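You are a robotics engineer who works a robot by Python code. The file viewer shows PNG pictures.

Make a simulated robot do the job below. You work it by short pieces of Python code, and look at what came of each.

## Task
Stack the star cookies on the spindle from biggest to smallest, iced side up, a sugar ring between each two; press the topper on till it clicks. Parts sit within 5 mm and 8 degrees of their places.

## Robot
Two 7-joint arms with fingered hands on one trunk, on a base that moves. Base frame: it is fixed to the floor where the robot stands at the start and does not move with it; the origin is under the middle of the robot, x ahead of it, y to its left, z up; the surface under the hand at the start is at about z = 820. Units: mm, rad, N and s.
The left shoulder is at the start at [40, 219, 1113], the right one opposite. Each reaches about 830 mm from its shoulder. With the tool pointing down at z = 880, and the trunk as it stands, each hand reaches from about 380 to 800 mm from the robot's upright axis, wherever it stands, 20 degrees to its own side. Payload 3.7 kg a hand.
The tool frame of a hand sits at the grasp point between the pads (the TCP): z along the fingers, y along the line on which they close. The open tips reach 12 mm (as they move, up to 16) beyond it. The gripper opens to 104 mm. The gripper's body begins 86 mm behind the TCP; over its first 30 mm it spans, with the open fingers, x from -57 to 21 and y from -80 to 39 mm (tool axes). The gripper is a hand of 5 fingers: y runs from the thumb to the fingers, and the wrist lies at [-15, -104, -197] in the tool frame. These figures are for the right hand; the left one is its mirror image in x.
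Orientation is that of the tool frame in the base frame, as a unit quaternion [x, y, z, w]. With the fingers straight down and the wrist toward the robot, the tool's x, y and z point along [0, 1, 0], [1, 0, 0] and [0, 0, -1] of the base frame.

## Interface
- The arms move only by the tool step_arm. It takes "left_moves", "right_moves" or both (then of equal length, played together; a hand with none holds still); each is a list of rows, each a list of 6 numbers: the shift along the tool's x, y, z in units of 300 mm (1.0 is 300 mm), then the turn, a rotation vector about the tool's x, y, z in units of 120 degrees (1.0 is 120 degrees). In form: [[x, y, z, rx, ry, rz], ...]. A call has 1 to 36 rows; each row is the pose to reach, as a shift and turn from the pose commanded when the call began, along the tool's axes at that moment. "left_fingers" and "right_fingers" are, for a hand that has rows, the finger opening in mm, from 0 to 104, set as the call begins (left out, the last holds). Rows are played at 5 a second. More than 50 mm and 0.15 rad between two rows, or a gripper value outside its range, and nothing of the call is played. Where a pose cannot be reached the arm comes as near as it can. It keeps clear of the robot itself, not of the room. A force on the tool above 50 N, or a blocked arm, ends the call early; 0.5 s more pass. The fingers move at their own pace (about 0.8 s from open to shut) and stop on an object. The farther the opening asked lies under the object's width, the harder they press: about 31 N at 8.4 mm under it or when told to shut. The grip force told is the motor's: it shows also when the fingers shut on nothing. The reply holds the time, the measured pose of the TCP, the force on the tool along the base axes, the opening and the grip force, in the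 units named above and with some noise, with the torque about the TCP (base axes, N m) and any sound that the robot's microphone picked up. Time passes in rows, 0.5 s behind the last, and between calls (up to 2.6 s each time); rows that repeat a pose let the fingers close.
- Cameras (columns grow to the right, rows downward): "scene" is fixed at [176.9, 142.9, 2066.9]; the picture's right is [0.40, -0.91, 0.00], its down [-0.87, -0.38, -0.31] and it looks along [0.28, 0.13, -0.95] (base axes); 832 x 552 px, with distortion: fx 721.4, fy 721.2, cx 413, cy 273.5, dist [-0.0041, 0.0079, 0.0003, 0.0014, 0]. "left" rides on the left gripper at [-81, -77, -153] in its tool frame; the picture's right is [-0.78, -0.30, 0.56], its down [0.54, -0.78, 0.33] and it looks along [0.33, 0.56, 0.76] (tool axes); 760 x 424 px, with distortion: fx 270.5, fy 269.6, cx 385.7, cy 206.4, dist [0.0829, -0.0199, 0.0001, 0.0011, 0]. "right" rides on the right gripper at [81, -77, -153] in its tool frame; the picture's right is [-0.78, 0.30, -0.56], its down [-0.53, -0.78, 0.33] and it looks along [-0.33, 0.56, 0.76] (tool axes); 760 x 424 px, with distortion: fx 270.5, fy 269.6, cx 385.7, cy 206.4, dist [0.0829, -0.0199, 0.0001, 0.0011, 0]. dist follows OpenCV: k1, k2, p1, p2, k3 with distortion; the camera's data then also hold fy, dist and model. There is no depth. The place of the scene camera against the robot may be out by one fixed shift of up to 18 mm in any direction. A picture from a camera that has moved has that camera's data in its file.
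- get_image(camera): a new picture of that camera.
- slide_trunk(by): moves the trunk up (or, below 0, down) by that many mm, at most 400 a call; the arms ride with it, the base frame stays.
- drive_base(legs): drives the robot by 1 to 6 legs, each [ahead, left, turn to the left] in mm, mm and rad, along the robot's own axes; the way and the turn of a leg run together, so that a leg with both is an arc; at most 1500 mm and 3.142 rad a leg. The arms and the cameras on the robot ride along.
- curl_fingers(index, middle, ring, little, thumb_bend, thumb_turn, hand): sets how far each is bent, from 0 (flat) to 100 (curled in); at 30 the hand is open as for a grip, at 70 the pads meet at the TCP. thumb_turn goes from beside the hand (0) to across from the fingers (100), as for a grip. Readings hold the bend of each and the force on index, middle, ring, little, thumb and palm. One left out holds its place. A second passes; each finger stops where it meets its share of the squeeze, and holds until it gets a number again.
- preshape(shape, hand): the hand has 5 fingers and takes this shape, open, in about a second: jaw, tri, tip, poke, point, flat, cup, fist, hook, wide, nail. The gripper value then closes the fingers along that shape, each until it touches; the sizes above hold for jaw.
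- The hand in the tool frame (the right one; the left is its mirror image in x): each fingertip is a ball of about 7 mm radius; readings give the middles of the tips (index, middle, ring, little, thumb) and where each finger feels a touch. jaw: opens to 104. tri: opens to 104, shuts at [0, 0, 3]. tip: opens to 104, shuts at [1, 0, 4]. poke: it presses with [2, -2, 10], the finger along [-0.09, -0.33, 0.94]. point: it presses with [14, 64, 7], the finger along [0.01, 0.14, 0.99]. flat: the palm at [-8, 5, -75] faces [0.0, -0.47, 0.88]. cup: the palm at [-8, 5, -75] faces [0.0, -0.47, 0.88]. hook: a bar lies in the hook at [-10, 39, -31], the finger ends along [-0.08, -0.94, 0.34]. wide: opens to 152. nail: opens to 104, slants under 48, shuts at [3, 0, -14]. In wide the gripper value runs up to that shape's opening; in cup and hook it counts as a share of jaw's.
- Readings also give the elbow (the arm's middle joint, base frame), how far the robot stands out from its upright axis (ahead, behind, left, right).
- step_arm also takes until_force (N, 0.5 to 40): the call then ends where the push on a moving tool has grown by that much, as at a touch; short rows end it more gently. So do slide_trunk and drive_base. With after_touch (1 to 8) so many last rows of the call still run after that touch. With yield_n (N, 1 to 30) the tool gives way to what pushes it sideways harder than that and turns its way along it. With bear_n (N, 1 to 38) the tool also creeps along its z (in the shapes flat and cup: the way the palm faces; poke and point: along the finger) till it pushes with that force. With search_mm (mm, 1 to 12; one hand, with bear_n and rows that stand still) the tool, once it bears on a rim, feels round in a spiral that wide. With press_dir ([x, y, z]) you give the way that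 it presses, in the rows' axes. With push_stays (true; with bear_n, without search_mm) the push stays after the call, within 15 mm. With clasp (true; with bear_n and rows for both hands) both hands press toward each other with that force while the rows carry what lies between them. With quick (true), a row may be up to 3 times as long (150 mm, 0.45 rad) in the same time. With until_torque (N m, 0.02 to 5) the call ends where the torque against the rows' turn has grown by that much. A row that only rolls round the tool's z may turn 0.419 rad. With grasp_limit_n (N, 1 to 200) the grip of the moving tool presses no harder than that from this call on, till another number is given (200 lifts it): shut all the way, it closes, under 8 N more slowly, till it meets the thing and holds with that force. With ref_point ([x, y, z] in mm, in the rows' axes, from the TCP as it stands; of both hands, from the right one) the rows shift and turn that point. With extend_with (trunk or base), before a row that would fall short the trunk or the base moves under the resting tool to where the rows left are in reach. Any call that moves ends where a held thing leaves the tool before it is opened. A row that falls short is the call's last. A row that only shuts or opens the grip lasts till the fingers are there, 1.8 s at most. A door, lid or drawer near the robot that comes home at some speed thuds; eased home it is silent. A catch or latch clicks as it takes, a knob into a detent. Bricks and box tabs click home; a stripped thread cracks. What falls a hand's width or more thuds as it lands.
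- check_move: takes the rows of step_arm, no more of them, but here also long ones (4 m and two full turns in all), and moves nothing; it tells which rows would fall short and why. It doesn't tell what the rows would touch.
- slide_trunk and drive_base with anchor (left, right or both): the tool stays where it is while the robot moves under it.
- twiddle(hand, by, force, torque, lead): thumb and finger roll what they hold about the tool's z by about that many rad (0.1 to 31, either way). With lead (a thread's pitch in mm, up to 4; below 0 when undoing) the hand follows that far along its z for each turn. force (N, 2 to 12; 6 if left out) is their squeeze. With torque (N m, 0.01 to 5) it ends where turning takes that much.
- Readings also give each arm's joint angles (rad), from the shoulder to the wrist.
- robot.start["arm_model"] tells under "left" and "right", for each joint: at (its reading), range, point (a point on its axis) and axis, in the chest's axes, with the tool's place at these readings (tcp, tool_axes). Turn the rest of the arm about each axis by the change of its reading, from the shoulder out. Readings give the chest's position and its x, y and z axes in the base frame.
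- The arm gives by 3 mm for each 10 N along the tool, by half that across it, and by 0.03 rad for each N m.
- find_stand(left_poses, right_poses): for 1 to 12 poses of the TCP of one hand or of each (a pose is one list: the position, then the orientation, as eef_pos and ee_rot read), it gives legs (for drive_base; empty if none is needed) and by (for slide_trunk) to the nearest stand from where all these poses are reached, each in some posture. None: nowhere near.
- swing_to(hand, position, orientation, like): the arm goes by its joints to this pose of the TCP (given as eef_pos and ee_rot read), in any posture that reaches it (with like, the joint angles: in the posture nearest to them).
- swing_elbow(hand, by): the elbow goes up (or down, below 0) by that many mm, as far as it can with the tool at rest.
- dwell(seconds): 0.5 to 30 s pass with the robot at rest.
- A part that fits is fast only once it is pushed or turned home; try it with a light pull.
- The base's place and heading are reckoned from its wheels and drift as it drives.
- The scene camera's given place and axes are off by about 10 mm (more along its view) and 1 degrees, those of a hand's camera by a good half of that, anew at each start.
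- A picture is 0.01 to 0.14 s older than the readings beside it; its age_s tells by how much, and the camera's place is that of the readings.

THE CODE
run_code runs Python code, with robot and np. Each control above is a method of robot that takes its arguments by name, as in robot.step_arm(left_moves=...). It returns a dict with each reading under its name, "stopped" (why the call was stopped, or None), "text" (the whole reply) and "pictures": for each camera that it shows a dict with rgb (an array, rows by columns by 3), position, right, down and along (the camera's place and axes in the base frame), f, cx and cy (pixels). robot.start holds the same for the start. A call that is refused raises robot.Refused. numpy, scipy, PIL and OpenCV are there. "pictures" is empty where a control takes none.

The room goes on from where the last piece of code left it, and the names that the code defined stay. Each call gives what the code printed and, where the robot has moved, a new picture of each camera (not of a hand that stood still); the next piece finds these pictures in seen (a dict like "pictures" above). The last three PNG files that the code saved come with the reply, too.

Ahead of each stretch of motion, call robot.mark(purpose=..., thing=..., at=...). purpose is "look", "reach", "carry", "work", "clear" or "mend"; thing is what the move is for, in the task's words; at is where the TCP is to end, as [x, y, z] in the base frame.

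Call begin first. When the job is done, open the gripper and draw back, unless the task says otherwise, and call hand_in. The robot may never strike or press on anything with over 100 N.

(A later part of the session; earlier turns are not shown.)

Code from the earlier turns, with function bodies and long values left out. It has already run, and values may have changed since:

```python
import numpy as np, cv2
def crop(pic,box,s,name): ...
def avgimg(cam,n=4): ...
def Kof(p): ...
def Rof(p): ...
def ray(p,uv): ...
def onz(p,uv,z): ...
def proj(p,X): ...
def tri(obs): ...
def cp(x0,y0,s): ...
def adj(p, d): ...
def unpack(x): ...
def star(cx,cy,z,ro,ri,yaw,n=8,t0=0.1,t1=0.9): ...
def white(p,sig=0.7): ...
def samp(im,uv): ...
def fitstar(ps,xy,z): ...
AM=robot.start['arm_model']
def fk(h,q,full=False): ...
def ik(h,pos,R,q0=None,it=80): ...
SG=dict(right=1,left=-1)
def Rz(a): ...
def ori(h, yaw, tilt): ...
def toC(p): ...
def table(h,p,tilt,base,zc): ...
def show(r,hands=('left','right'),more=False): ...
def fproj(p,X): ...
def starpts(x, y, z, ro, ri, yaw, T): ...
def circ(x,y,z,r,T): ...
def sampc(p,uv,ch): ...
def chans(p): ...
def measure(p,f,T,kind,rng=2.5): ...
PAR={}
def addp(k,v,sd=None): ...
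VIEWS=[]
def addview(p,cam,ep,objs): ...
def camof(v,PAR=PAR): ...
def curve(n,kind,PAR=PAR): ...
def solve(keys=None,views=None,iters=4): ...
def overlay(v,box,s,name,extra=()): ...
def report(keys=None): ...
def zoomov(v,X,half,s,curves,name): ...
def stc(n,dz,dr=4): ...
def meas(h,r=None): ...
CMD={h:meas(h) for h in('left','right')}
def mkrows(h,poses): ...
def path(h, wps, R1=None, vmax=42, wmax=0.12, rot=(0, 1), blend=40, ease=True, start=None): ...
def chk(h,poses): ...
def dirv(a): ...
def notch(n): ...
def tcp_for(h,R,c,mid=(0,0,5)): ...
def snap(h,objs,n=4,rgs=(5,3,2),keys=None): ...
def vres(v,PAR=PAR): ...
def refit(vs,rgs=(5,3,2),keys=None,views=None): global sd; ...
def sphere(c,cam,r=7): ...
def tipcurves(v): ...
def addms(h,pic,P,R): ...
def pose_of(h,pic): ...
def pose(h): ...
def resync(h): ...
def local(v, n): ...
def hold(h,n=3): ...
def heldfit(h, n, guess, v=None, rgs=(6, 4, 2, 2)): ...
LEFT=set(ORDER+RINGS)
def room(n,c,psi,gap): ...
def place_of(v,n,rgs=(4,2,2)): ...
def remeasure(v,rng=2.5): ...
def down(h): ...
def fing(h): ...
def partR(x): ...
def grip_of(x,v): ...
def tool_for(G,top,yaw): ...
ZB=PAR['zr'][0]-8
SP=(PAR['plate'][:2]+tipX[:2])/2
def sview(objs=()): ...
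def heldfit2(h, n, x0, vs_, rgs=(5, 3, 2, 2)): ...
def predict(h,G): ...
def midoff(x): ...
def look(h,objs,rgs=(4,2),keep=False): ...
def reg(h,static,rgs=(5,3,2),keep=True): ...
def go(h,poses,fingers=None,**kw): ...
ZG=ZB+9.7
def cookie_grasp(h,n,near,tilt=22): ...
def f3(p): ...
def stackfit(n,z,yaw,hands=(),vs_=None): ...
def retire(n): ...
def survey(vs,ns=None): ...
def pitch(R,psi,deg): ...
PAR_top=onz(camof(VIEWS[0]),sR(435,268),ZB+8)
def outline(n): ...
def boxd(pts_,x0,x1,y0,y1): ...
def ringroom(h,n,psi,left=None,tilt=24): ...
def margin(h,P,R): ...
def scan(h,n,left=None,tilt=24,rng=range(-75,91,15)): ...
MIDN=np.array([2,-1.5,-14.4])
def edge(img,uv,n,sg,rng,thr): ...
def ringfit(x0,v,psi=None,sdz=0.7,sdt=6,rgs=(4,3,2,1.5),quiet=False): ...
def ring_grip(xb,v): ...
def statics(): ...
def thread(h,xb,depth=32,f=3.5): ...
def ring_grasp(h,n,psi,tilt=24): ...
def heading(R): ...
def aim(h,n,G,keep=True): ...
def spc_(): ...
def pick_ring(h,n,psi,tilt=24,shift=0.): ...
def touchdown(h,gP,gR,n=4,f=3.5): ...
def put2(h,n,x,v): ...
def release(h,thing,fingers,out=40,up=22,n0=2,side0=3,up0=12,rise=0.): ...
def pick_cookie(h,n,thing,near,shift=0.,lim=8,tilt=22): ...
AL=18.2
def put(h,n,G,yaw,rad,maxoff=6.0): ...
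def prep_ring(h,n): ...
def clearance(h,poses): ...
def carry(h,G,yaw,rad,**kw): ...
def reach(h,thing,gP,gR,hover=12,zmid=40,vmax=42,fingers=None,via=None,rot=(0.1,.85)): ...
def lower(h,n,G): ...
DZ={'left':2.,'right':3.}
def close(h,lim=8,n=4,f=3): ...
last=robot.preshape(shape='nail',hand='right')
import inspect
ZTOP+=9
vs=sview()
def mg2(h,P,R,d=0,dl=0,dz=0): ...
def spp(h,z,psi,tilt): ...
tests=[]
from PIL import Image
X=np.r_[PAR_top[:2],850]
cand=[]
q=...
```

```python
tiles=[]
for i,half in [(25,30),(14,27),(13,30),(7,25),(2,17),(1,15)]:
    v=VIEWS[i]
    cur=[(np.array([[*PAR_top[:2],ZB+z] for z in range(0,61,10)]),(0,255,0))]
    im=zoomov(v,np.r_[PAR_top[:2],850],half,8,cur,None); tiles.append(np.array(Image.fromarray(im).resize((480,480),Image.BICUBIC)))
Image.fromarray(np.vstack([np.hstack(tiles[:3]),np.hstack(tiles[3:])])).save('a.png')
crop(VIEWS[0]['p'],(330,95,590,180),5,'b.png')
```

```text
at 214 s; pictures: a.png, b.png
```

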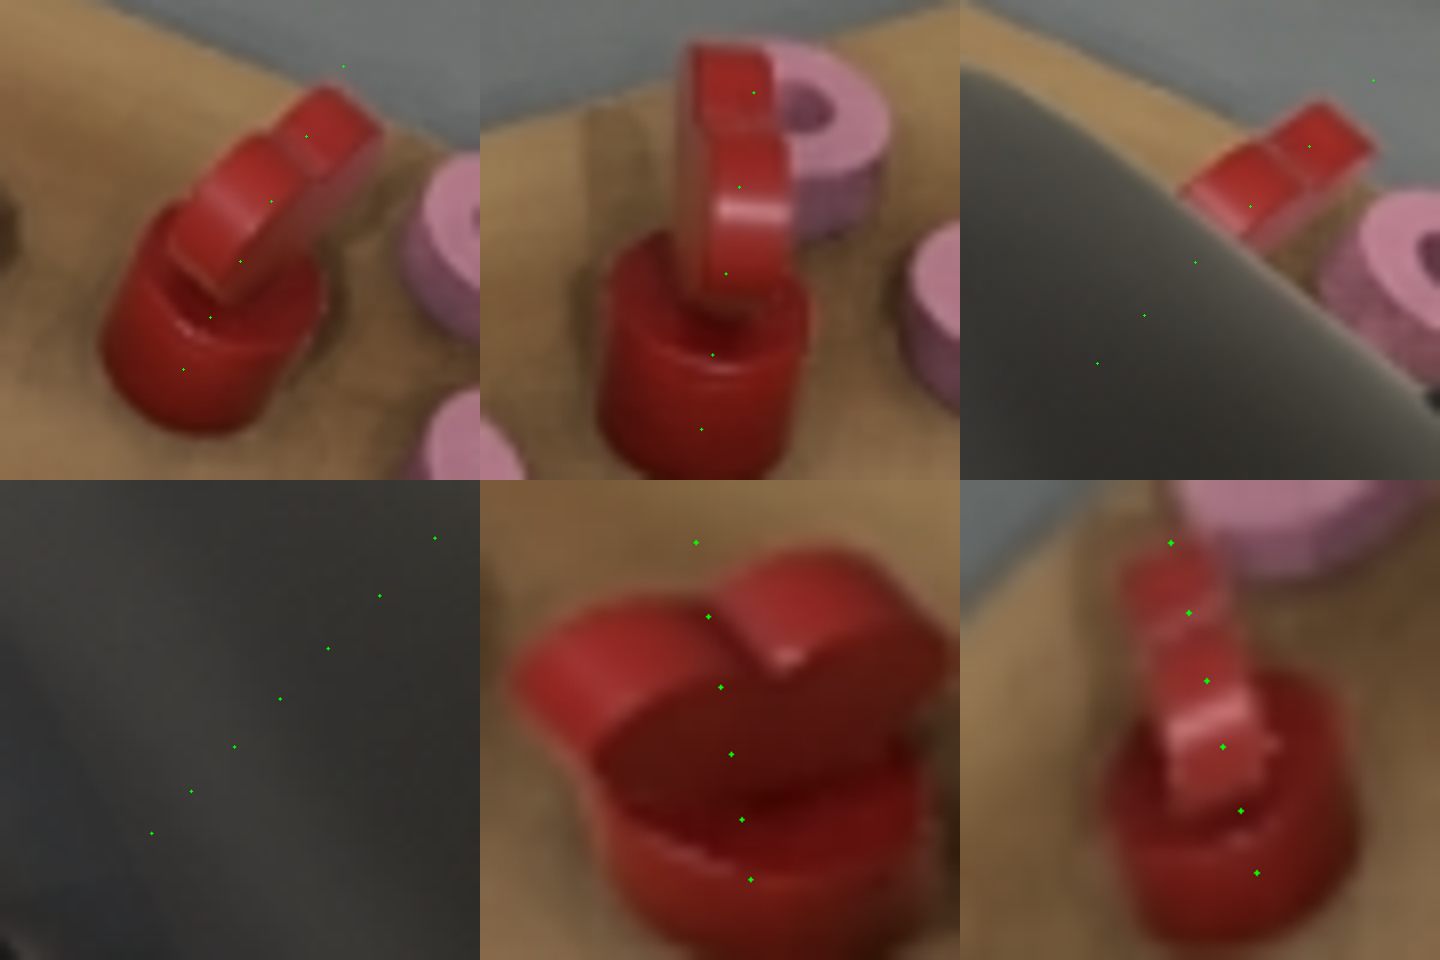

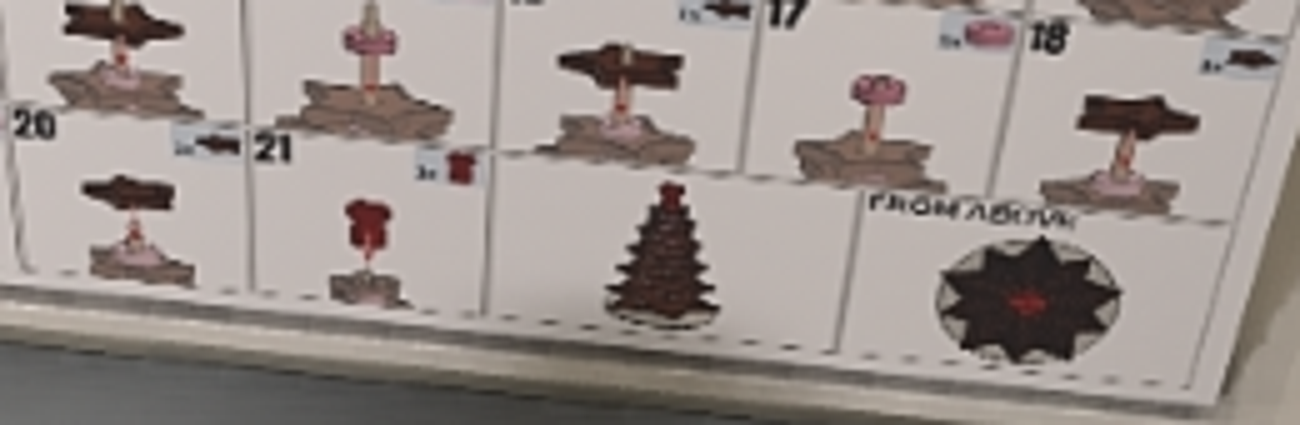

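```python
TH=np.arange(24)*np.pi/12
def top_parts(g):
    # g: R,Hc,a,rl,hl,t,htip ; own axes: x along the heart plane, z up from its underside
    R,Hc,a,rl,hl,t,ht=g
    cyl=np.vstack([np.c_[R*np.cos(TH),R*np.sin(TH),np.full(24,z)] for z in (0,Hc)])
    out=[cyl]
    for s in(1,-1):
        lobe=np.vstack([np.c_[s*a+rl*np.cos(TH),np.full(24,y),hl+rl*np.sin(TH)] for y in(-t/2,t/2)])
        out.append(np.vstack([lobe,[[0,-t/2,ht],[0,t/2,ht]]]))
    return out
def redmask(v,box,s):
    im=np.array(Image.fromarray(v['p']['rgb']).crop(box).resize(((box[2]-box[0])*s,(box[3]-box[1])*s),Image.BICUBIC)).astype(float)
    k=im[...,1]/(im[...,0]+3)
    return np.clip((0.47-k)/0.16+.5,0,1)
def top_sil(q,x,g,box,s):
    R=partR(x); m=np.zeros(((box[3]-box[1])*s,(box[2]-box[0])*s),np.uint8)
    for Pn in top_parts(g):
        uv=(fproj(q,Pn@R.T+x[:3])-box[:2]+.5)*s-.5
        cv2.fillConvexPoly(m,cv2.convexHull(np.round(uv*16).astype(np.int32)),255,cv2.LINE_AA,4)
    return cv2.GaussianBlur(m.astype(np.float32)/255,(0,0),s*.5)
def tbox(v,X,half):
    c_=fproj(camof(v),np.atleast_2d(X))[0]; return np.array([c_[0]-half,c_[1]-half,c_[0]+half,c_[1]+half]).astype(int)
TV=[(VIEWS[i],h_) for i,h_ in[(25,32),(14,29),(2,19),(1,17),(0,17),(11,17),(17,17)]]
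TD_=[(camof(v),tbox(v,np.r_[PAR_top[:2],850],h_),v) for v,h_ in TV]; TD_=[(q,b,redmask(v,tuple(b),6)) for q,b,v in TD_]
def tf(p):
    x=np.r_[p[:2],ZB,0,0,p[2]]
    return np.concatenate([(top_sil(q,x,p[3:],b,6)-m)[::2,::2].ravel() for q,b,m in TD_])
p0=np.r_[PAR_top[:2],-30,11,17,7,8,35,8,14]
def gn(f,p,st,it=12,pri=None):
    p=np.array(p,float)
    for k in range(it):
        r0=f(p); J=np.array([(f(p+st[j]*e)-f(p-st[j]*e))/(2*st[j]) for j,e in enumerate(np.eye(len(p)))]).T
        Hm=J.T@J; p-=np.linalg.solve(Hm+np.diag(np.diag(Hm))*.02+np.eye(len(p))*.5,J.T@r0)
    return p,np.sqrt((f(p)**2).mean())
tp,res=gn(tf,p0,[.3,.3,1.5,.3,.3,.3,.3,.3,.3,.6]); print(tp,res)
TG=tp[3:]; TX=np.r_[tp[:2],ZB,0,0,tp[2]]
tiles=[]
for (v,h_) in TV[:6]:
    im=zoomov(v,np.r_[PAR_top[:2],850],h_,12,[(Pn@partR(TX).T+TX[:3],(0,255,0)) for Pn in top_parts(TG)],None); tiles.append(np.array(Image.fromarray(im).resize((400,400),Image.BICUBIC)))
Image.fromarray(np.vstack([np.hstack(tiles[:3]),np.hstack(tiles[3:])])).save('a.png')
```

```text
[692.46 113.92 -21.65  10.29  16.2    5.02   7.97  30.19   5.92  23.51] 0.13287147883159778
at 214 s; pictures: a.png
```

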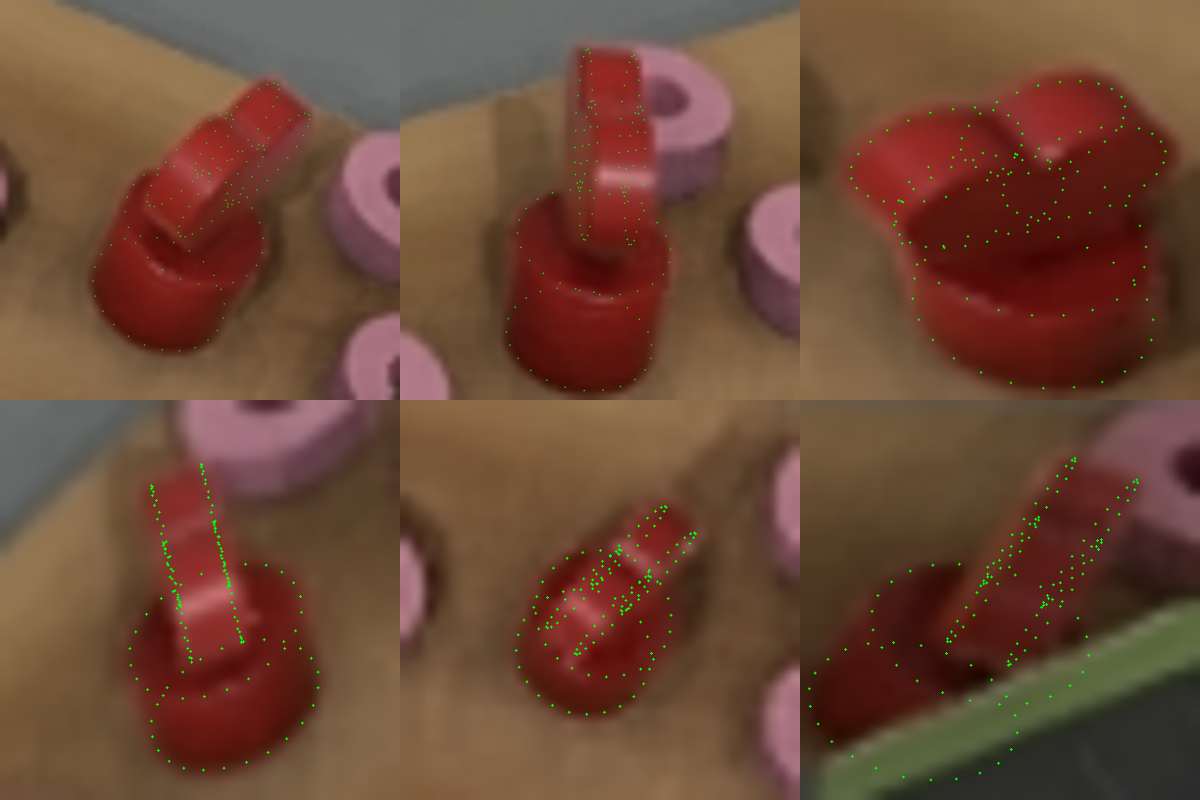

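```python
vl=look('left',statics()); vr_=look('right',statics()); vs=sview()
P,R=CMD['right']; tips=np.array(last['right_fingertips']); print(tips,last['right_bend'])
Wt=P+tips@R.T
cur=[(Wt,(0,255,0))]
for v,half,s,nm in[(vl,60,8,'a.png'),(vr_,90,6,'b.png'),(vs,45,10,'c.png')]:
    print(camof(v)['position'], fproj(camof(v),Wt).round(0).tolist())
    im=zoomov(v,P+R@[-5,5,-40],half,s,cur,None); im=(255*(im/255.)**0.6).astype(np.uint8); Image.fromarray(im).save(nm)
```

```text
[[  2.4  24.8 -13.6]
 [ -9.   -3.7 -48.7]
 [-25.2  -7.2 -55.9]
 [-36.   -8.2 -61.9]
 [  1.6 -26.4 -15.1]] [67.0, 93.0, 95.0, 96.0, 46.0, 100.0]
[ 302.15  529.16 1011.47] [[-999.0, -999.0], [-999.0, -999.0], [-999.0, -999.0], [-999.0, -999.0], [-999.0, -999.0]]
[ 401.47  261.19 1108.31] [[401.0, 218.0], [441.0, 252.0], [471.0, 269.0], [494.0, 279.0], [380.0, 288.0]]
[ 162.68  153.07 2053.28] [[439.0, 284.0], [454.0, 297.0], [465.0, 300.0], [473.0, 301.0], [437.0, 314.0]]
at 214 s; pictures: a.png, b.png, c.png
```

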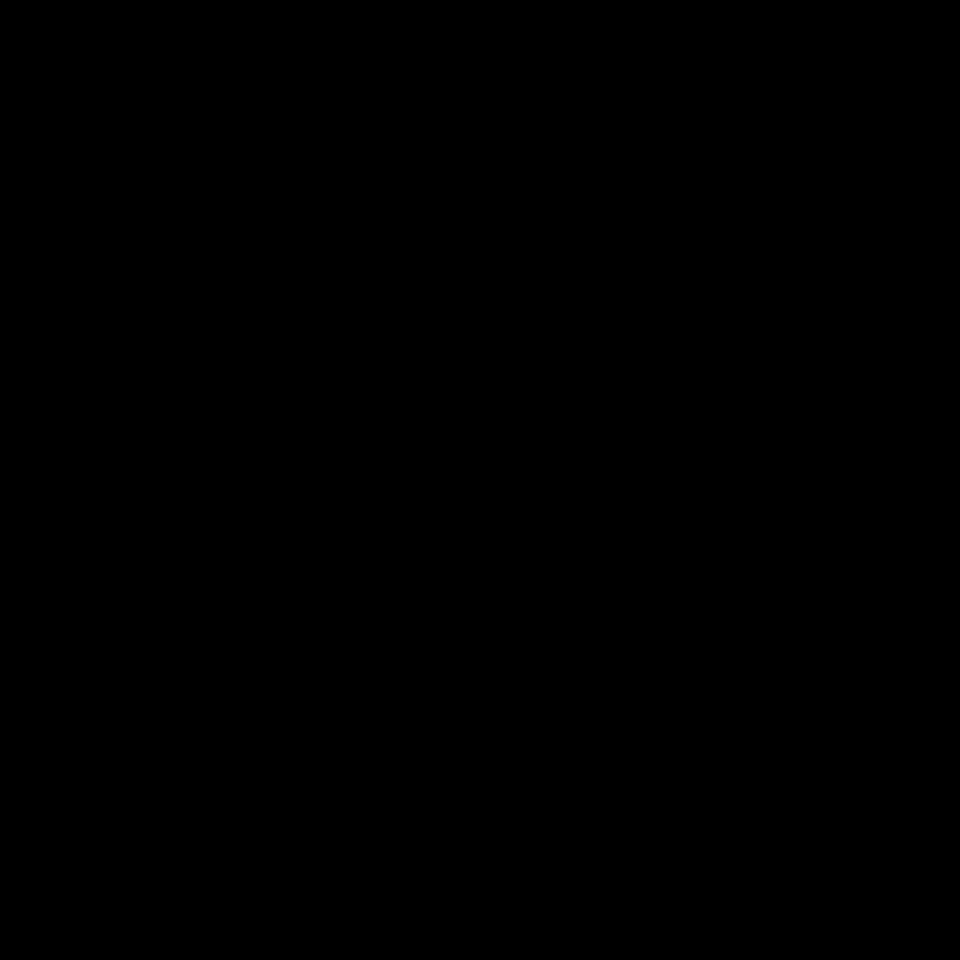

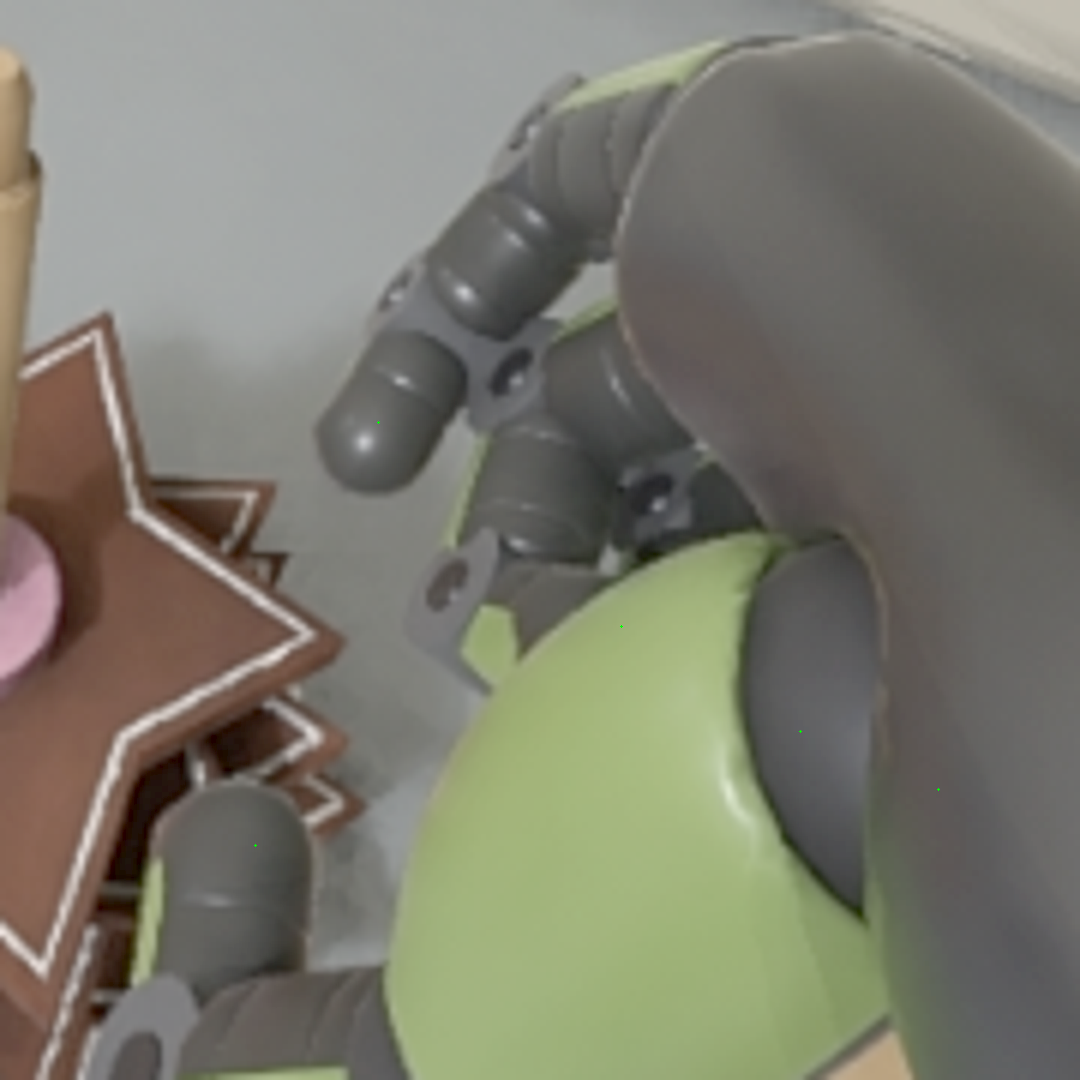

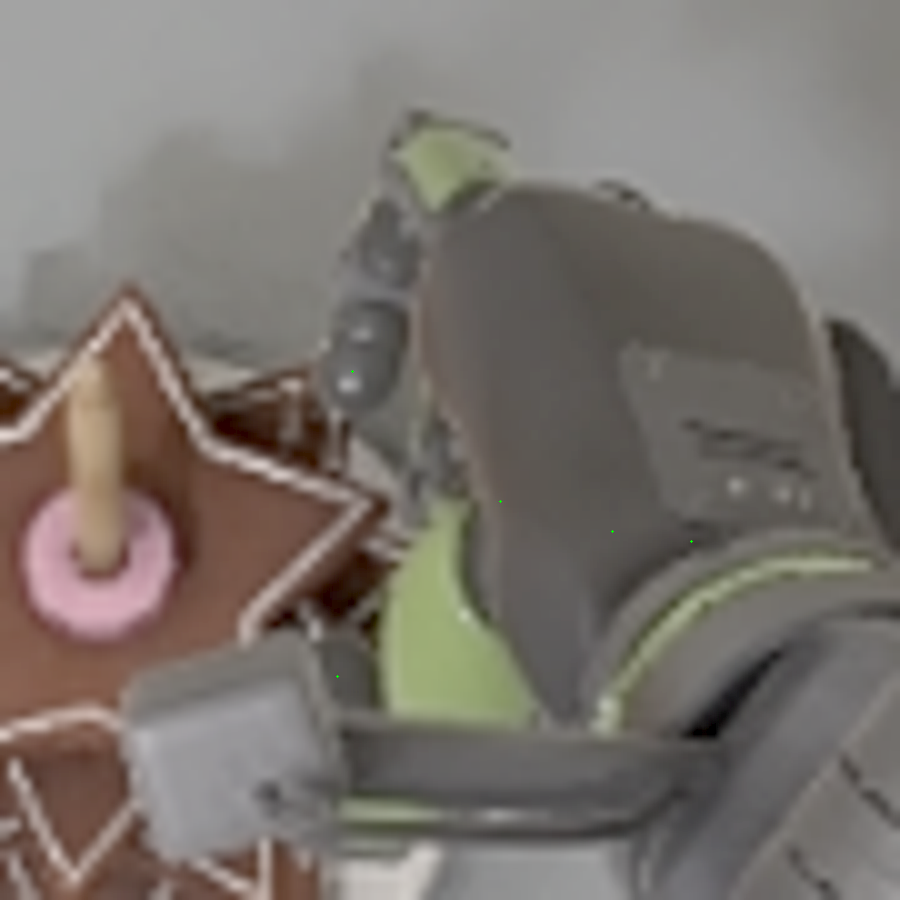

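```python
q=camof(vr_); c_=fproj(q,(P+R@[-5,5,-40])[None])[0]; bx=np.array([int(c_[0]-90),int(c_[1]-90)])
def back(uv,xp):
    uv=(np.array(uv)+.5)/6-.5+bx; d=R.T@ray(q,uv)[0]; o=R.T@(q['position']-P); return (o+d*(xp-o[0])/d[0]).round(1)
for nm,uv,xs in[('iDIP',(395,292),(10,12)),('iPIP',(528,125),(12,15)),('mPIP',(510,372),(-5,-2)),('mDIP',(447,585),(-4,-1)),('rPIP',(655,497),(-21,-18)),('tIP',(138,1065),(10,13))]:
    print(nm,[back(uv,x).tolist() for x in xs])
for z in (960,970,980):
    qs=camof(vs); cs=fproj(qs,(P+R@[-5,5,-40])[None])[0]; uv=(np.array([450,125])+.5)/10-.5+[int(cs[0]-45),int(cs[1]-45)]
    print(z,(R.T@(onz(qs,uv,z)-P)).round(1))
```

```text
iDIP [[10.0, 35.5, -21.6], [12.0, 32.3, -25.4]]
iPIP [[12.0, 48.4, -42.1], [15.0, 42.9, -47.1]]
mPIP [[-5.0, 32.2, -26.0], [-2.0, 28.4, -30.5]]
mDIP [[-4.0, 3.2, -26.8], [-1.0, 0.4, -31.4]]
rPIP [[-21.0, 21.8, -35.5], [-18.0, 18.9, -39.1]]
tIP [[10.0, -50.0, -22.4], [13.0, -51.1, -28.1]]
960 [ -4.8  64.  -29.1]
970 [ -0.7  60.3 -38.2]
980 [  3.4  56.7 -47.3]
at 214 s; pictures: none, as the robot has not moved
```

```python
PAR_top[:2]=TX[:2]; TG=np.array([10.8,16.2,5.8,8,30.5,8,17.]); TX[5]=-23
def fmodel(gap):
    e=(gap-36)/2
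    ch=[[((2.4,24.8+e,-13.6),7),((4,35+e,-22),8.3),((5,50+e*.7,-41),9.3),((7,30,-80),11)],
        [((1.6,-26.4-e,-15.1),7.5),((2,-50-e,-23),9.5),((2,-55-e*.7,-58),12),((3,-45,-85),18)],
        [((-9,-3.7,-48.7),7),((-10.5,3,-28),8.5),((-11.5,31,-27),9),((-11,30,-75),11)],
        [((-25.2,-7.2,-55.9),7),((-27,0,-35),8.5),((-28,26,-33),9),((-29,28,-78),11)],
        [((-36,-8.2,-61.9),7),((-40,-3,-43),8),((-44,18,-44),8.5),((-46,20,-85),11)]]
    out=[]
    for k,c_ in enumerate(ch):
        for (a,ra),(b,rb) in zip(c_[:-1],c_[1:]):
            for t in np.linspace(0,1,7): out.append([*(np.array(a)*(1-t)+np.array(b)*t),ra*(1-t)+rb*t,k])
    return np.array(out)
def cloud(m):
    if m=='top':
        c_=np.array([[TG[0]*np.cos(a),TG[0]*np.sin(a),z] for a in TH for z in np.linspace(0,TG[1],5)]+
            [[s*TG[2]+TG[3]*np.cos(a),y,TG[4]+TG[3]*np.sin(a)] for s in(1,-1) for a in TH for y in(-4,0,4)])
        return c_@partR(TX).T+TX[:3]
    o=outline(m)[::4 if m[0]=='c' else 2]; c0=PAR[m][:2]
    return np.vstack([np.c_[c0+(o-c0)*s,np.full(len(o),ZB+8.1)] for s in(1,.75,.5)]+[np.c_[o,np.full(len(o),ZB+4)]])
def room3(h,P,R,gap,others,sweep=(0,8,16,24,32,40)):
    F=fmodel(gap); W=P+(F[:,:3]*[SG[h],1,1])@R.T; best=(99,'')
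    for m in others:
        C=cloud(m)
        if np.linalg.norm(C[:,:2].mean(0)-P[:2])>130: continue
        for dz in (sweep if m=='top' else (0,)):
            d=np.linalg.norm((W+[0,0,dz])[:,None]-C[None],axis=2).min(1)-F[:,3]; i=d.argmin()
            best=min(best,(round(float(d[i]),1),m+'/'+'itmrl'[int(F[i,4])]))
    return best
def scan3(n,left,tilt,rng,ds=(60,80,100)):
    for psi in rng:
        gP,gR=ring_grasp('right',n,psi,tilt)
        print(n,psi,room3('right',gP,gR,36,[m for m in left if m!=n]),[float(mg2('right',gP,gR,d)[0]) for d in ds],mg2('right',gP,gR,ds[1])[2],end=' '); clearance('right',[(gP,gR)])
scan3('r1',LEFT,22,range(25,56,5))
scan3('r2',LEFT-{'r1'},17,range(40,66,5))
scan3('r4',{'r3','r4','top','cC','cD'},15,range(-45,-10,10))
scan3('r3',{'r3','top','cD'},13,range(-10,30,10))
```

```text
r1 25 (2.8, 'r2/r') [1.01, 1.07, 1.11] [355.0, -258.0, 992.0]   clear {'shelf': 44, 'wall': 39, 'side': 247, 'spindle': 165}
r1 30 (4.9, 'r2/r') [0.99, 1.05, 1.11] [358.0, -254.0, 994.0]   clear {'shelf': 40, 'wall': 39, 'side': 239, 'spindle': 171}
r1 35 (7.1, 'r2/r') [0.96, 1.03, 1.09] [362.0, -249.0, 994.0]   clear {'shelf': 38, 'wall': 39, 'side': 233, 'spindle': 177}
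r1 40 (5.2, 'r2/t') [0.92, 1.01, 1.05] [368.0, -242.0, 994.0]   clear {'shelf': 36, 'wall': 40, 'side': 227, 'spindle': 183}
r1 45 (2.8, 'r2/t') [0.83, 0.97, 1.0] [374.0, -233.0, 995.0]   clear {'shelf': 34, 'wall': 39, 'side': 222, 'spindle': 190}
r1 50 (0.4, 'r2/t') [0.72, 0.9, 0.94] [381.0, -222.0, 998.0]   clear {'shelf': 34, 'wall': 35, 'side': 217, 'spindle': 196}
r1 55 (-2.0, 'r2/t') [0.58, 0.8, 0.88] [390.0, -210.0, 1003.0]   clear {'shelf': 34, 'wall': 32, 'side': 214, 'spindle': 203}
r2 40 (-1.8, 'top/r') [1.02, 1.04, 1.05] [351.0, -267.0, 1000.0]   clear {'shelf': 47, 'wall': 53, 'side': 207, 'spindle': 194}
r2 45 (1.0, 'top/r') [0.97, 1.0, 1.02] [357.0, -261.0, 1000.0]   clear {'shelf': 46, 'wall': 53, 'side': 201, 'spindle': 201}
r2 50 (4.1, 'top/r') [0.89, 0.95, 0.97] [363.0, -253.0, 1001.0]   clear {'shelf': 45, 'wall': 50, 'side': 197, 'spindle': 208}
r2 55 (5.5, 'top/t') [0.79, 0.89, 0.91] [370.0, -244.0, 1003.0]   clear {'shelf': 45, 'wall': 47, 'side': 193, 'spindle': 215}
r2 60 (2.6, 'top/t') [0.68, 0.83, 0.85] [378.0, -233.0, 1006.0]   clear {'shelf': 45, 'wall': 44, 'side': 190, 'spindle': 222}
r2 65 (-0.5, 'top/t') [0.54, 0.76, 0.79] [387.0, -222.0, 1010.0]   clear {'shelf': 45, 'wall': 42, 'side': 188, 'spindle': 230}
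r4 -45 (10.0, 'top/t') [0.47, 0.44, 0.41] [353.0, -268.0, 1006.0]   clear {'shelf': 57, 'wall': 97, 'side': 235, 'spindle': 167}
r4 -35 (10.7, 'r3/i') [0.59, 0.56, 0.53] [340.0, -282.0, 1003.0]   clear {'shelf': 58, 'wall': 90, 'side': 229, 'spindle': 184}
r4 -25 (6.1, 'r3/i') [0.71, 0.68, 0.66] [328.0, -294.0, 1002.0]   clear {'shelf': 62, 'wall': 83, 'side': 224, 'spindle': 203}
r4 -15 (1.4, 'r3/i') [0.83, 0.81, 0.79] [317.0, -303.0, 1003.0]   clear {'shelf': 67, 'wall': 77, 'side': 221, 'spindle': 209}
r3 -10 (4.2, 'top/t') [0.91, 0.88, 0.86] [341.0, -281.0, 1005.0]   clear {'shelf': 50, 'wall': 38, 'side': 222, 'spindle': 224}
r3 0 (11.1, 'top/t') [1.0, 0.98, 0.96] [336.0, -287.0, 1006.0]   clear {'shelf': 56, 'wall': 34, 'side': 210, 'spindle': 225}
r3 10 (16.9, 'top/t') [1.06, 1.05, 1.04] [335.0, -289.0, 1008.0]   clear {'shelf': 62, 'wall': 31, 'side': 191, 'spindle': 231}
r3 20 (21.6, 'top/t') [1.06, 1.09, 1.09] [338.0, -287.0, 1009.0]   clear {'shelf': 67, 'wall': 30, 'side': 172, 'spindle': 239}
at 214 s; pictures: none, as the robot has not moved
```

```python
def cookie_grasp_n(h,n,near,tilt=15):
    a=PAR[n]; off,gap=notch(n); sg=-SG[h]
    psi=a[2]+18*sg; psi+=72*np.round((near-psi)/72); R=ori(h,psi,tilt); mid=MIDN*[SG[h],1,1]+[0,0.6,0]
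    c_=np.r_[a[:2],0]+off*dirv(psi+90*sg); P=tcp_for(h,R,c_,mid); P[2]=ZB+8.9-(R@mid)[2]
    return P,R,gap,psi,c_
for n,near,left in[('cB',10,{'r3','r4','top','cC','cD'}),('cB',-62,{'r3','r4','top','cC','cD'}),('cC',32,{'r3','top','cD'}),('cC',-39,{'r3','top','cD'}),('cD',51,{'top'}),('cD',-21,{'top'})]:
  for tilt in (14,):
    gP,gR,gap,psi,c_=cookie_grasp_n('right',n,near,tilt)
    print(n,round(psi,1),round(gap,1),'room',room3('right',gP,gR,gap+9,left),'self',room3('right',gP,gR,gap+9,[n]),[mg2('right',gP,gR,60,dl) for dl in(0,40)],end=''); clearance('right',[(gP,gR)])
for near in (50,-21):
    gP,gR,gap,psi,c_=cookie_grasp('left','cH',near,8); print('cH',round(psi,1),round(gap,1),[mg2('left',gP,gR,60,dl) for dl in(0,40)],end=''); clearance('left',[(gP,gR)])
print([mg2('right',*ring_grasp('right',n,psi,t),60,40) for n,psi,t in[('r1',36,22),('r2',53,17),('r4',-38,15),('r3',15,13)]])
print(ZG,DZ,notch('cJ'),notch('cH'))
```

```text
cB 9.5 38.6 room (18.6, 'cD/l') self (1.7, 'cB/m') [(np.float64(1.11), np.float64(1.32), [276.0, -325.0, 1016.0]), (np.float64(1.13), np.float64(1.22), [271.0, -290.0, 1019.0])]  clear {'shelf': 98, 'wall': 77, 'side': 115, 'spindle': 288}
cB -62.5 38.6 room (11.1, 'r4/t') self (1.7, 'cB/m') [(np.float64(0.36), np.float64(1.36), [338.0, -268.0, 1016.0]), (np.float64(0.42), np.float64(1.33), [324.0, -243.0, 1015.0])]  clear {'shelf': 55, 'wall': 89, 'side': 167, 'spindle': 205}
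cC 32.5 33.0 room (23.0, 'cD/r') self (1.7, 'cC/m') [(np.float64(1.1), np.float64(1.36), [200.0, -370.0, 1038.0]), (np.float64(1.03), np.float64(1.21), [203.0, -328.0, 1035.0])]  clear {'shelf': 229, 'wall': 174, 'side': 5, 'spindle': 384}
cC -39.5 33.0 room (43.9, 'cD/i') self (1.7, 'cC/m') [(np.float64(0.68), np.float64(1.84), [204.0, -369.0, 1037.0]), (np.float64(0.75), np.float64(1.76), [190.0, -335.0, 1045.0])]  clear {'shelf': 141, 'wall': 208, 'side': 91, 'spindle': 314}
cD 51.0 27.4 room (99, '') self (2.4, 'cD/m') [(-1, np.float64(0.33), [346.0, -270.0, 1043.0]), (-1, np.float64(0.42), [327.0, -250.0, 1039.0])]  clear {'shelf': 216, 'wall': 81, 'side': -44, 'spindle': 438}
cD -21.0 27.4 room (99, '') self (2.4, 'cD/m') [(np.float64(1.01), np.float64(1.36), [251.0, -343.0, 1023.0]), (np.float64(1.07), np.float64(1.24), [248.0, -306.0, 1026.0])]  clear {'shelf': 129, 'wall': 104, 'side': 54, 'spindle': 360}
cH 50.6 44.0 [(np.float64(0.58), np.float64(1.47), [356.0, 518.0, 1008.0]), (np.float64(0.54), np.float64(1.44), [370.0, 533.0, 1009.0])]  clear {'shelf': 54, 'wall': 78, 'side': 662, 'spindle': 100}
cH -21.4 44.0 [(np.float64(0.91), np.float64(1.02), [358.0, 519.0, 1013.0]), (np.float64(0.91), np.float64(1.05), [366.0, 543.0, 1012.0])]  clear {'shelf': 22, 'wall': 54, 'side': 738, 'spindle': 163}
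[(np.float64(0.93), np.float64(0.97), [350.0, -201.0, 999.0]), (np.float64(0.74), np.float64(0.78), [360.0, -194.0, 1011.0]), (np.float64(0.61), np.float64(1.45), [320.0, -243.0, 1005.0]), (np.float64(1.04), np.float64(1.07), [324.0, -242.0, 1013.0])]
836.950390744947 {'left': 2.0, 'right': 3.0} (np.float64(10.320442448303172), np.float64(49.52611163901467)) (np.float64(9.415378098325055), np.float64(43.955108338990925))
at 214 s; pictures: none, as the robot has not moved
```

```python
DRV=65*dirv(18.2)+30*dirv(108.2)
gP,gR=ring_grasp('right','r1',36,22); e=gP-DRV+[0,0,58]
pp=path('right',[e],gR,vmax=42); assert clearance('right',pp)>10
robot.mark(purpose='reach',thing='sugar ring',at=f3(gP))
r=go('right',pp); print(toC(r['right_elbow']))
r,xl,vl=pick_cookie('left','cJ','sixth star cookie',30,tilt=13)
```

```text
clear {'shelf': 61, 'wall': 104, 'side': 201, 'spindle': 84}
right t 215.8 stop: None | pos [633.07 140.49 879.38] err [-0.11 -0.66 -0.67] [0.17 0.24 0.09] F [0.0, 0.4, -0.3] gap 36.4 grip 0.2 ff [0.0, 0.1, 0.0, 0.0, 0.0, 0.1]
[ 289.97 -254.65 1019.  ]
  reg [-0.74  0.04  0.1   0.01 -0.06 -0.  ] ['cH'] res 0.19 tcp [344.75 610.32 850.7 ]
  part cJ [352.56 599.26  16.1 ] [40]
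left t 217.3 stop: None | pos [347.44 608.62 839.69] err [ 1.21  0.01 -2.76] [-0.    0.16  0.15] F [-0.7, 0.4, 3.6] gap 66.0 grip 0.1 ff [1.0, 0.0, 0.0, 0.0, 3.3, 0.1]
   tips [[0.1, 39.7, 2.6], [-0.4, -41.5, 3.0]] touch [[5.5, 43.8, 10.6], None, None, None, [6.8, -45.2, 10.4]] T [-0.04, 0.11, -0.04]
  reg [ 0.13  1.01  0.2  -0.07  0.02  0.02] ['cH'] res 0.22 tcp [346.45 608.45 838.95]
  height over plan 0.0 aside [ 0.21 -0.15]
left t 219.0 stop: None | pos [347.33 608.35 840.03] err [ 0.89 -0.11  1.08] [-0.01 -0.06  0.05] F [-0.6, -0.2, 2.5] gap 45.8 grip 8.4 ff [6.5, 0.0, 0.1, 0.0, 8.7, 0.0]
   tips [[0.1, 27.7, 4.0], [0.3, -32.8, 3.6]] touch [[0.2, 22.4, 3.6], None, None, None, [1.6, -30.2, 5.5]] T [-0.07, 0.07, -0.02]
  reg [ 0.21  1.02  0.26 -0.05 -0.01  0.06] ['cH'] res 0.17 tcp [346.41 608.25 839.27]
  part cJ [350.67 597.37  16.88] [37]
left t 220.2 stop: None | pos [347.13 609.34 863.87] err [ 0.73  1.09 -0.4 ] [ 0.13 -0.09 -0.06] F [0.1, 0.3, 0.9] gap 42.9 grip 8.1 ff [7.4, 0.1, 0.0, 0.0, 7.2, 0.0]
   tips [[0.1, 27.7, 4.0], [0.3, -32.8, 3.6]] touch [[0.6, 22.8, 3.6], None, None, None, [-0.3, -27.5, 3.8]] T [0.04, -0.01, -0.01]
  reg [-0.06  1.13 -0.39 -0.03  0.01  0.02] ['cH'] res 0.21 tcp [345.88 609.11 863.67]
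  held cJ ['l'] [350.37 598.67 858.6    1.6    0.53  16.21] n [74, 16] res 0.33 off spindle [-111.93  288.22]
  from tcp [  4.48 -10.44  -5.07]
at 220 s; pictures: scene, right, left, b.png
```

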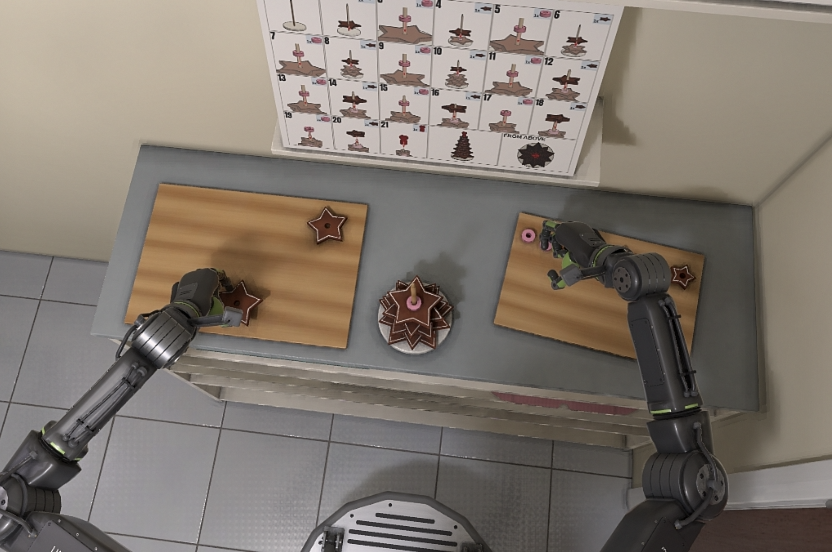

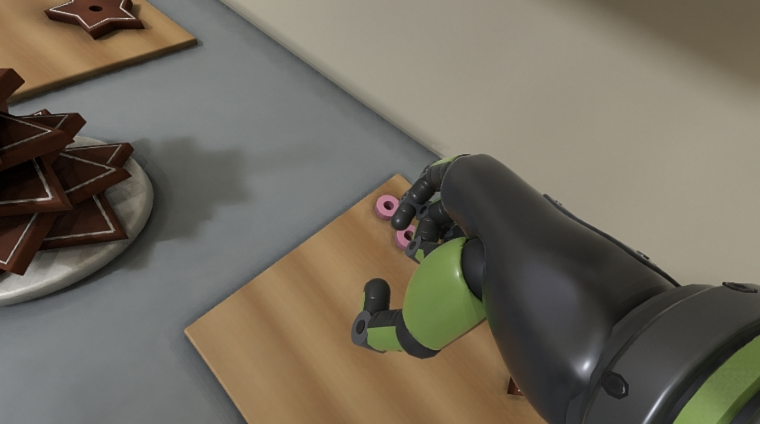

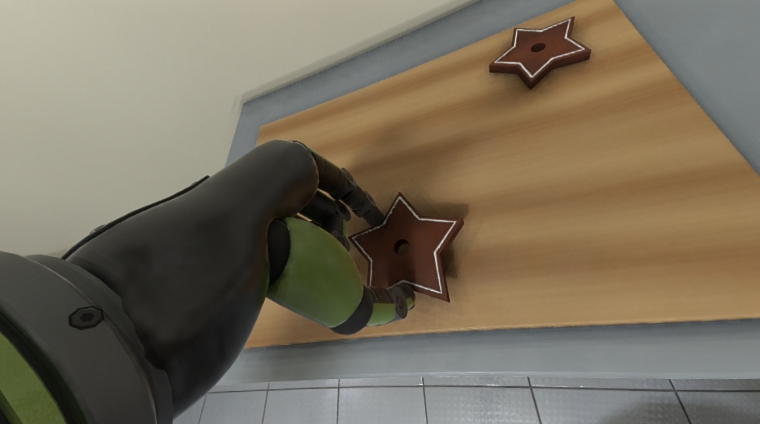

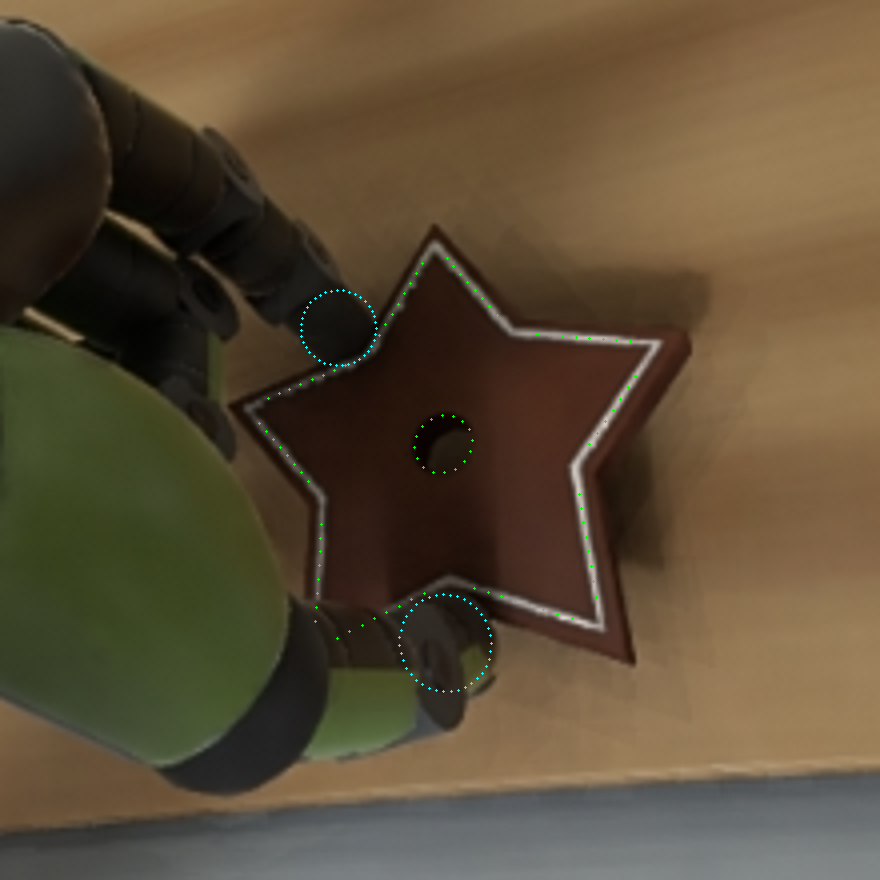

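```python
retire('cJ')
r,xl,vl=put('left','cJ',grip_of(xl,vl),AL-36,44)
```

```text
carry rows 14 least clearance 10.3 heading 0.2 tilt 14.4
  clear {'shelf': 77, 'wall': 210, 'side': 561, 'spindle': 148}
left t 224.1 stop: None | pos [ 464.9   319.56 1041.39] err [ 0.44 -2.19  0.65] [-0.2   0.14  0.06] F [-0.5, 0.6, -0.7] gap 42.9 grip 7.8 ff [7.3, 0.0, 0.0, 0.1, 7.2, 0.1]
   tips [[0.6, 28.1, 3.8], [-0.7, -32.3, 3.0]] touch [[-0.4, 23.3, 3.6], None, None, None, [-0.1, -26.5, 2.5]] T [0.0, 0.0, 0.04]
  reg [ 0.12  1.45  0.48 -0.12 -0.07  0.14] ['cB', 'cC', 'cD', 'plate', 'r1', 'r2', 'r4'] res 0.16 tcp [ 463.75  320.58 1040.3 ]
  held cJ ['l'] [ 461.86  308.73 1036.06    0.1     1.56  -16.62] n [74, 13] res 0.2 off spindle [-0.44 -1.72]
  held cJ ['l', 's'] [ 461.78  308.67 1036.23    0.07    1.72  -16.66] n [74, 14, 49, 13] res 0.36 off spindle [-0.52 -1.78]
  correct [0.64 1.78]
left t 226.6 stop: None | pos [ 464.86  323.06 1004.1 ] err [ 0.47  0.71 -0.2 ] [-0.08 -0.05 -0.08] F [0.1, 1.1, -1.3] gap 42.5 grip 7.7 ff [7.4, 0.0, 0.1, 0.0, 7.3, 0.0]
   tips [[-0.4, 27.3, 4.2], [-0.7, -32.3, 3.0]] touch [[-0.3, 22.7, 4.0], None, None, None, [0.5, -27.2, 4.2]] T [-0.01, 0.02, 0.0]
  reg [ 0.79  0.21 -0.45 -0.07 -0.09 -0.03] ['cB', 'cC', 'cD', 'cH', 'plate', 'r1', 'r2', 'r4'] res 0.15 tcp [ 464.1   322.72 1004.14]
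  held cJ ['l', 's'] [462.08 310.96 999.6    0.28   0.99 -16.87] n [74, 9, 49, 3] res 0.38 off spindle [-0.22  0.51]
left t 227.9 stop: None | pos [465.87 321.23 940.53] err [ 1.59 -1.17  1.19] [-0.11 -0.13 -0.03] F [-0.3, -0.1, -0.4] gap 42.8 grip 7.6 ff [7.5, 0.1, 0.0, 0.0, 7.4, 0.0]
   tips [[0.5, 27.9, 3.5], [-0.1, -32.6, 3.3]] touch [[-0.2, 23.2, 4.3], None, None, None, [-0.3, -26.9, 2.2]] T [-0.03, 0.0, -0.02]
  reg [-0.66  1.8   0.78 -0.16 -0.04  0.07] ['cB', 'plate', 'r1', 'r2', 'r4'] res 0.14 tcp [464.66 323.07 939.21]
  held cJ ['l', 's'] [462.73 311.62 934.54   0.49   0.81 -17.42] n [72, 8, 51, 3] res 0.34 off spindle [0.43 1.17]
  above seat 1.7
at 228 s; pictures: scene, left, b.png, a.png
```

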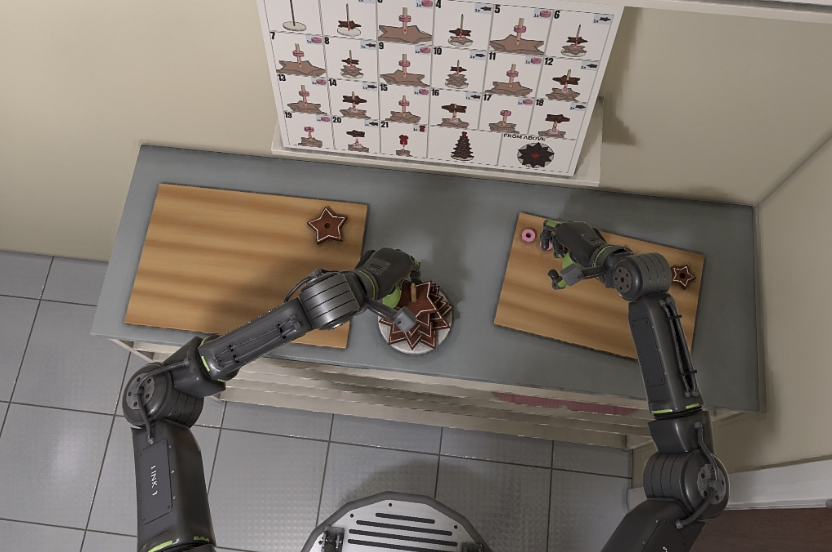

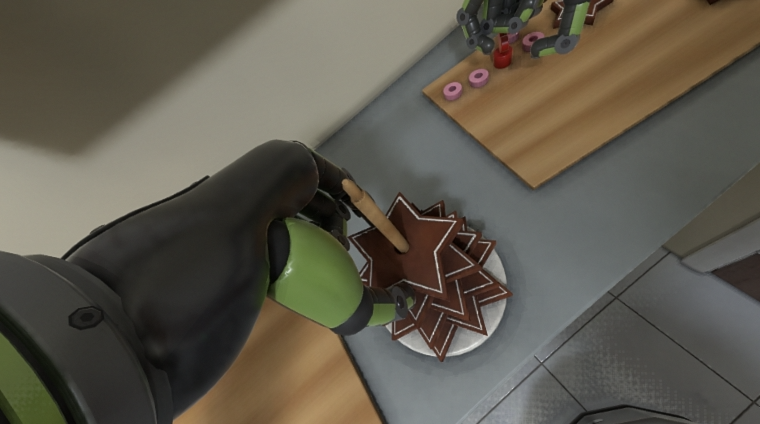

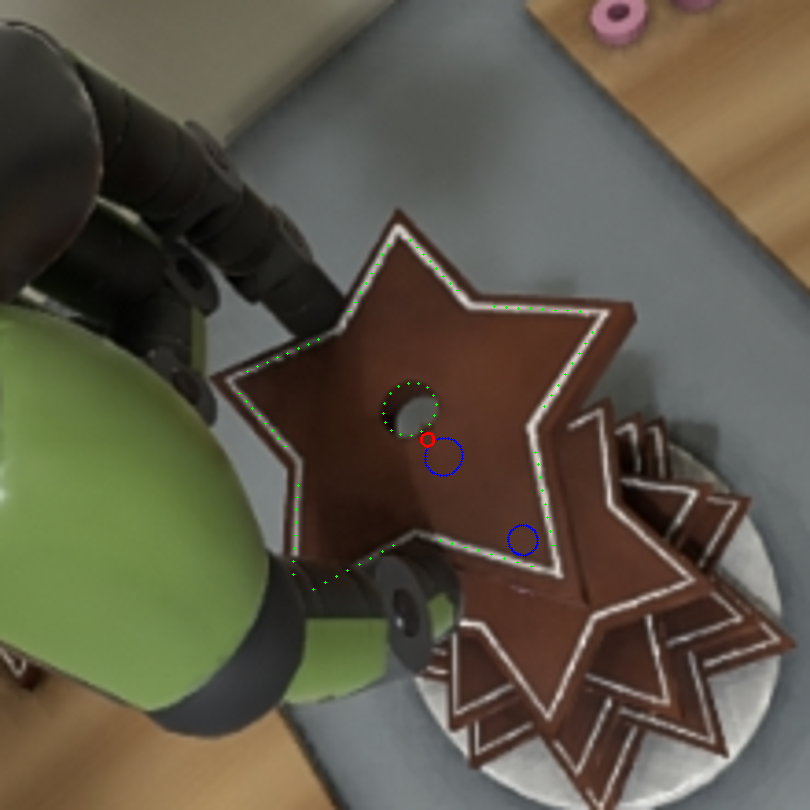

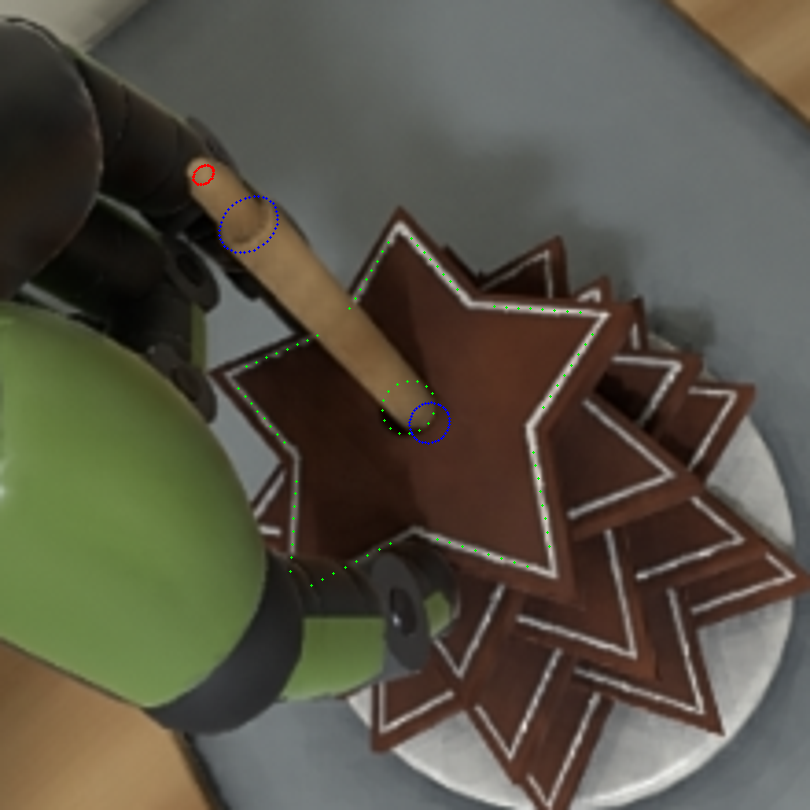

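```python
r=release('left','sixth star cookie',60,up0=17,up=26)
ZTOP+=9
gP,gR,gap,psi,c_=cookie_grasp('left','cH',50,8); e=gP-DRV+[0,0,45]
pp=path('left',[CMD['left'][0]+[3,50,-2],e],gR,vmax=42,rot=(.15,1)); assert clearance('left',pp)>10
robot.mark(purpose='reach',thing='seventh star cookie',at=f3(gP))
r=go('left',pp)
vs=sview(); stackfit('cJ',ZTOP,-17.5,vs_=[vs]); survey(vs)
```

```text
left t 230.1 stop: None | pos [464.82 362.27 965.41] err [ 0.29 -0.8   0.21] [-0.15  0.01  0.  ] F [0.1, -0.3, 1.0] gap 61.6 grip 0.0 ff [0.1, 0.0, 0.0, 0.0, 0.0, 0.1]
  clear {'shelf': 72, 'wall': 143, 'side': 602, 'spindle': 49}
left t 233.4 stop: None | pos [496.1  485.24 881.42] err [ 3.73 -0.36 -0.53] [-0.06  0.02 -0.04] F [0.0, 0.4, 0.0] gap 61.5 grip 0.1 ff [0.0, 0.1, 0.0, 0.0, 0.1, 0.0]
  held cJ ['s'] [462.05 311.25 933.69  -0.62  -0.34 -17.36] n [80, 5] res 0.16 off spindle [-0.25  0.8 ]
  survey cB:-- cC:-- cD:0.0(40) cH:0.1(24) r1:0.1(24) r2:-- r3:-- r4:--
at 233 s; pictures: scene, left
```

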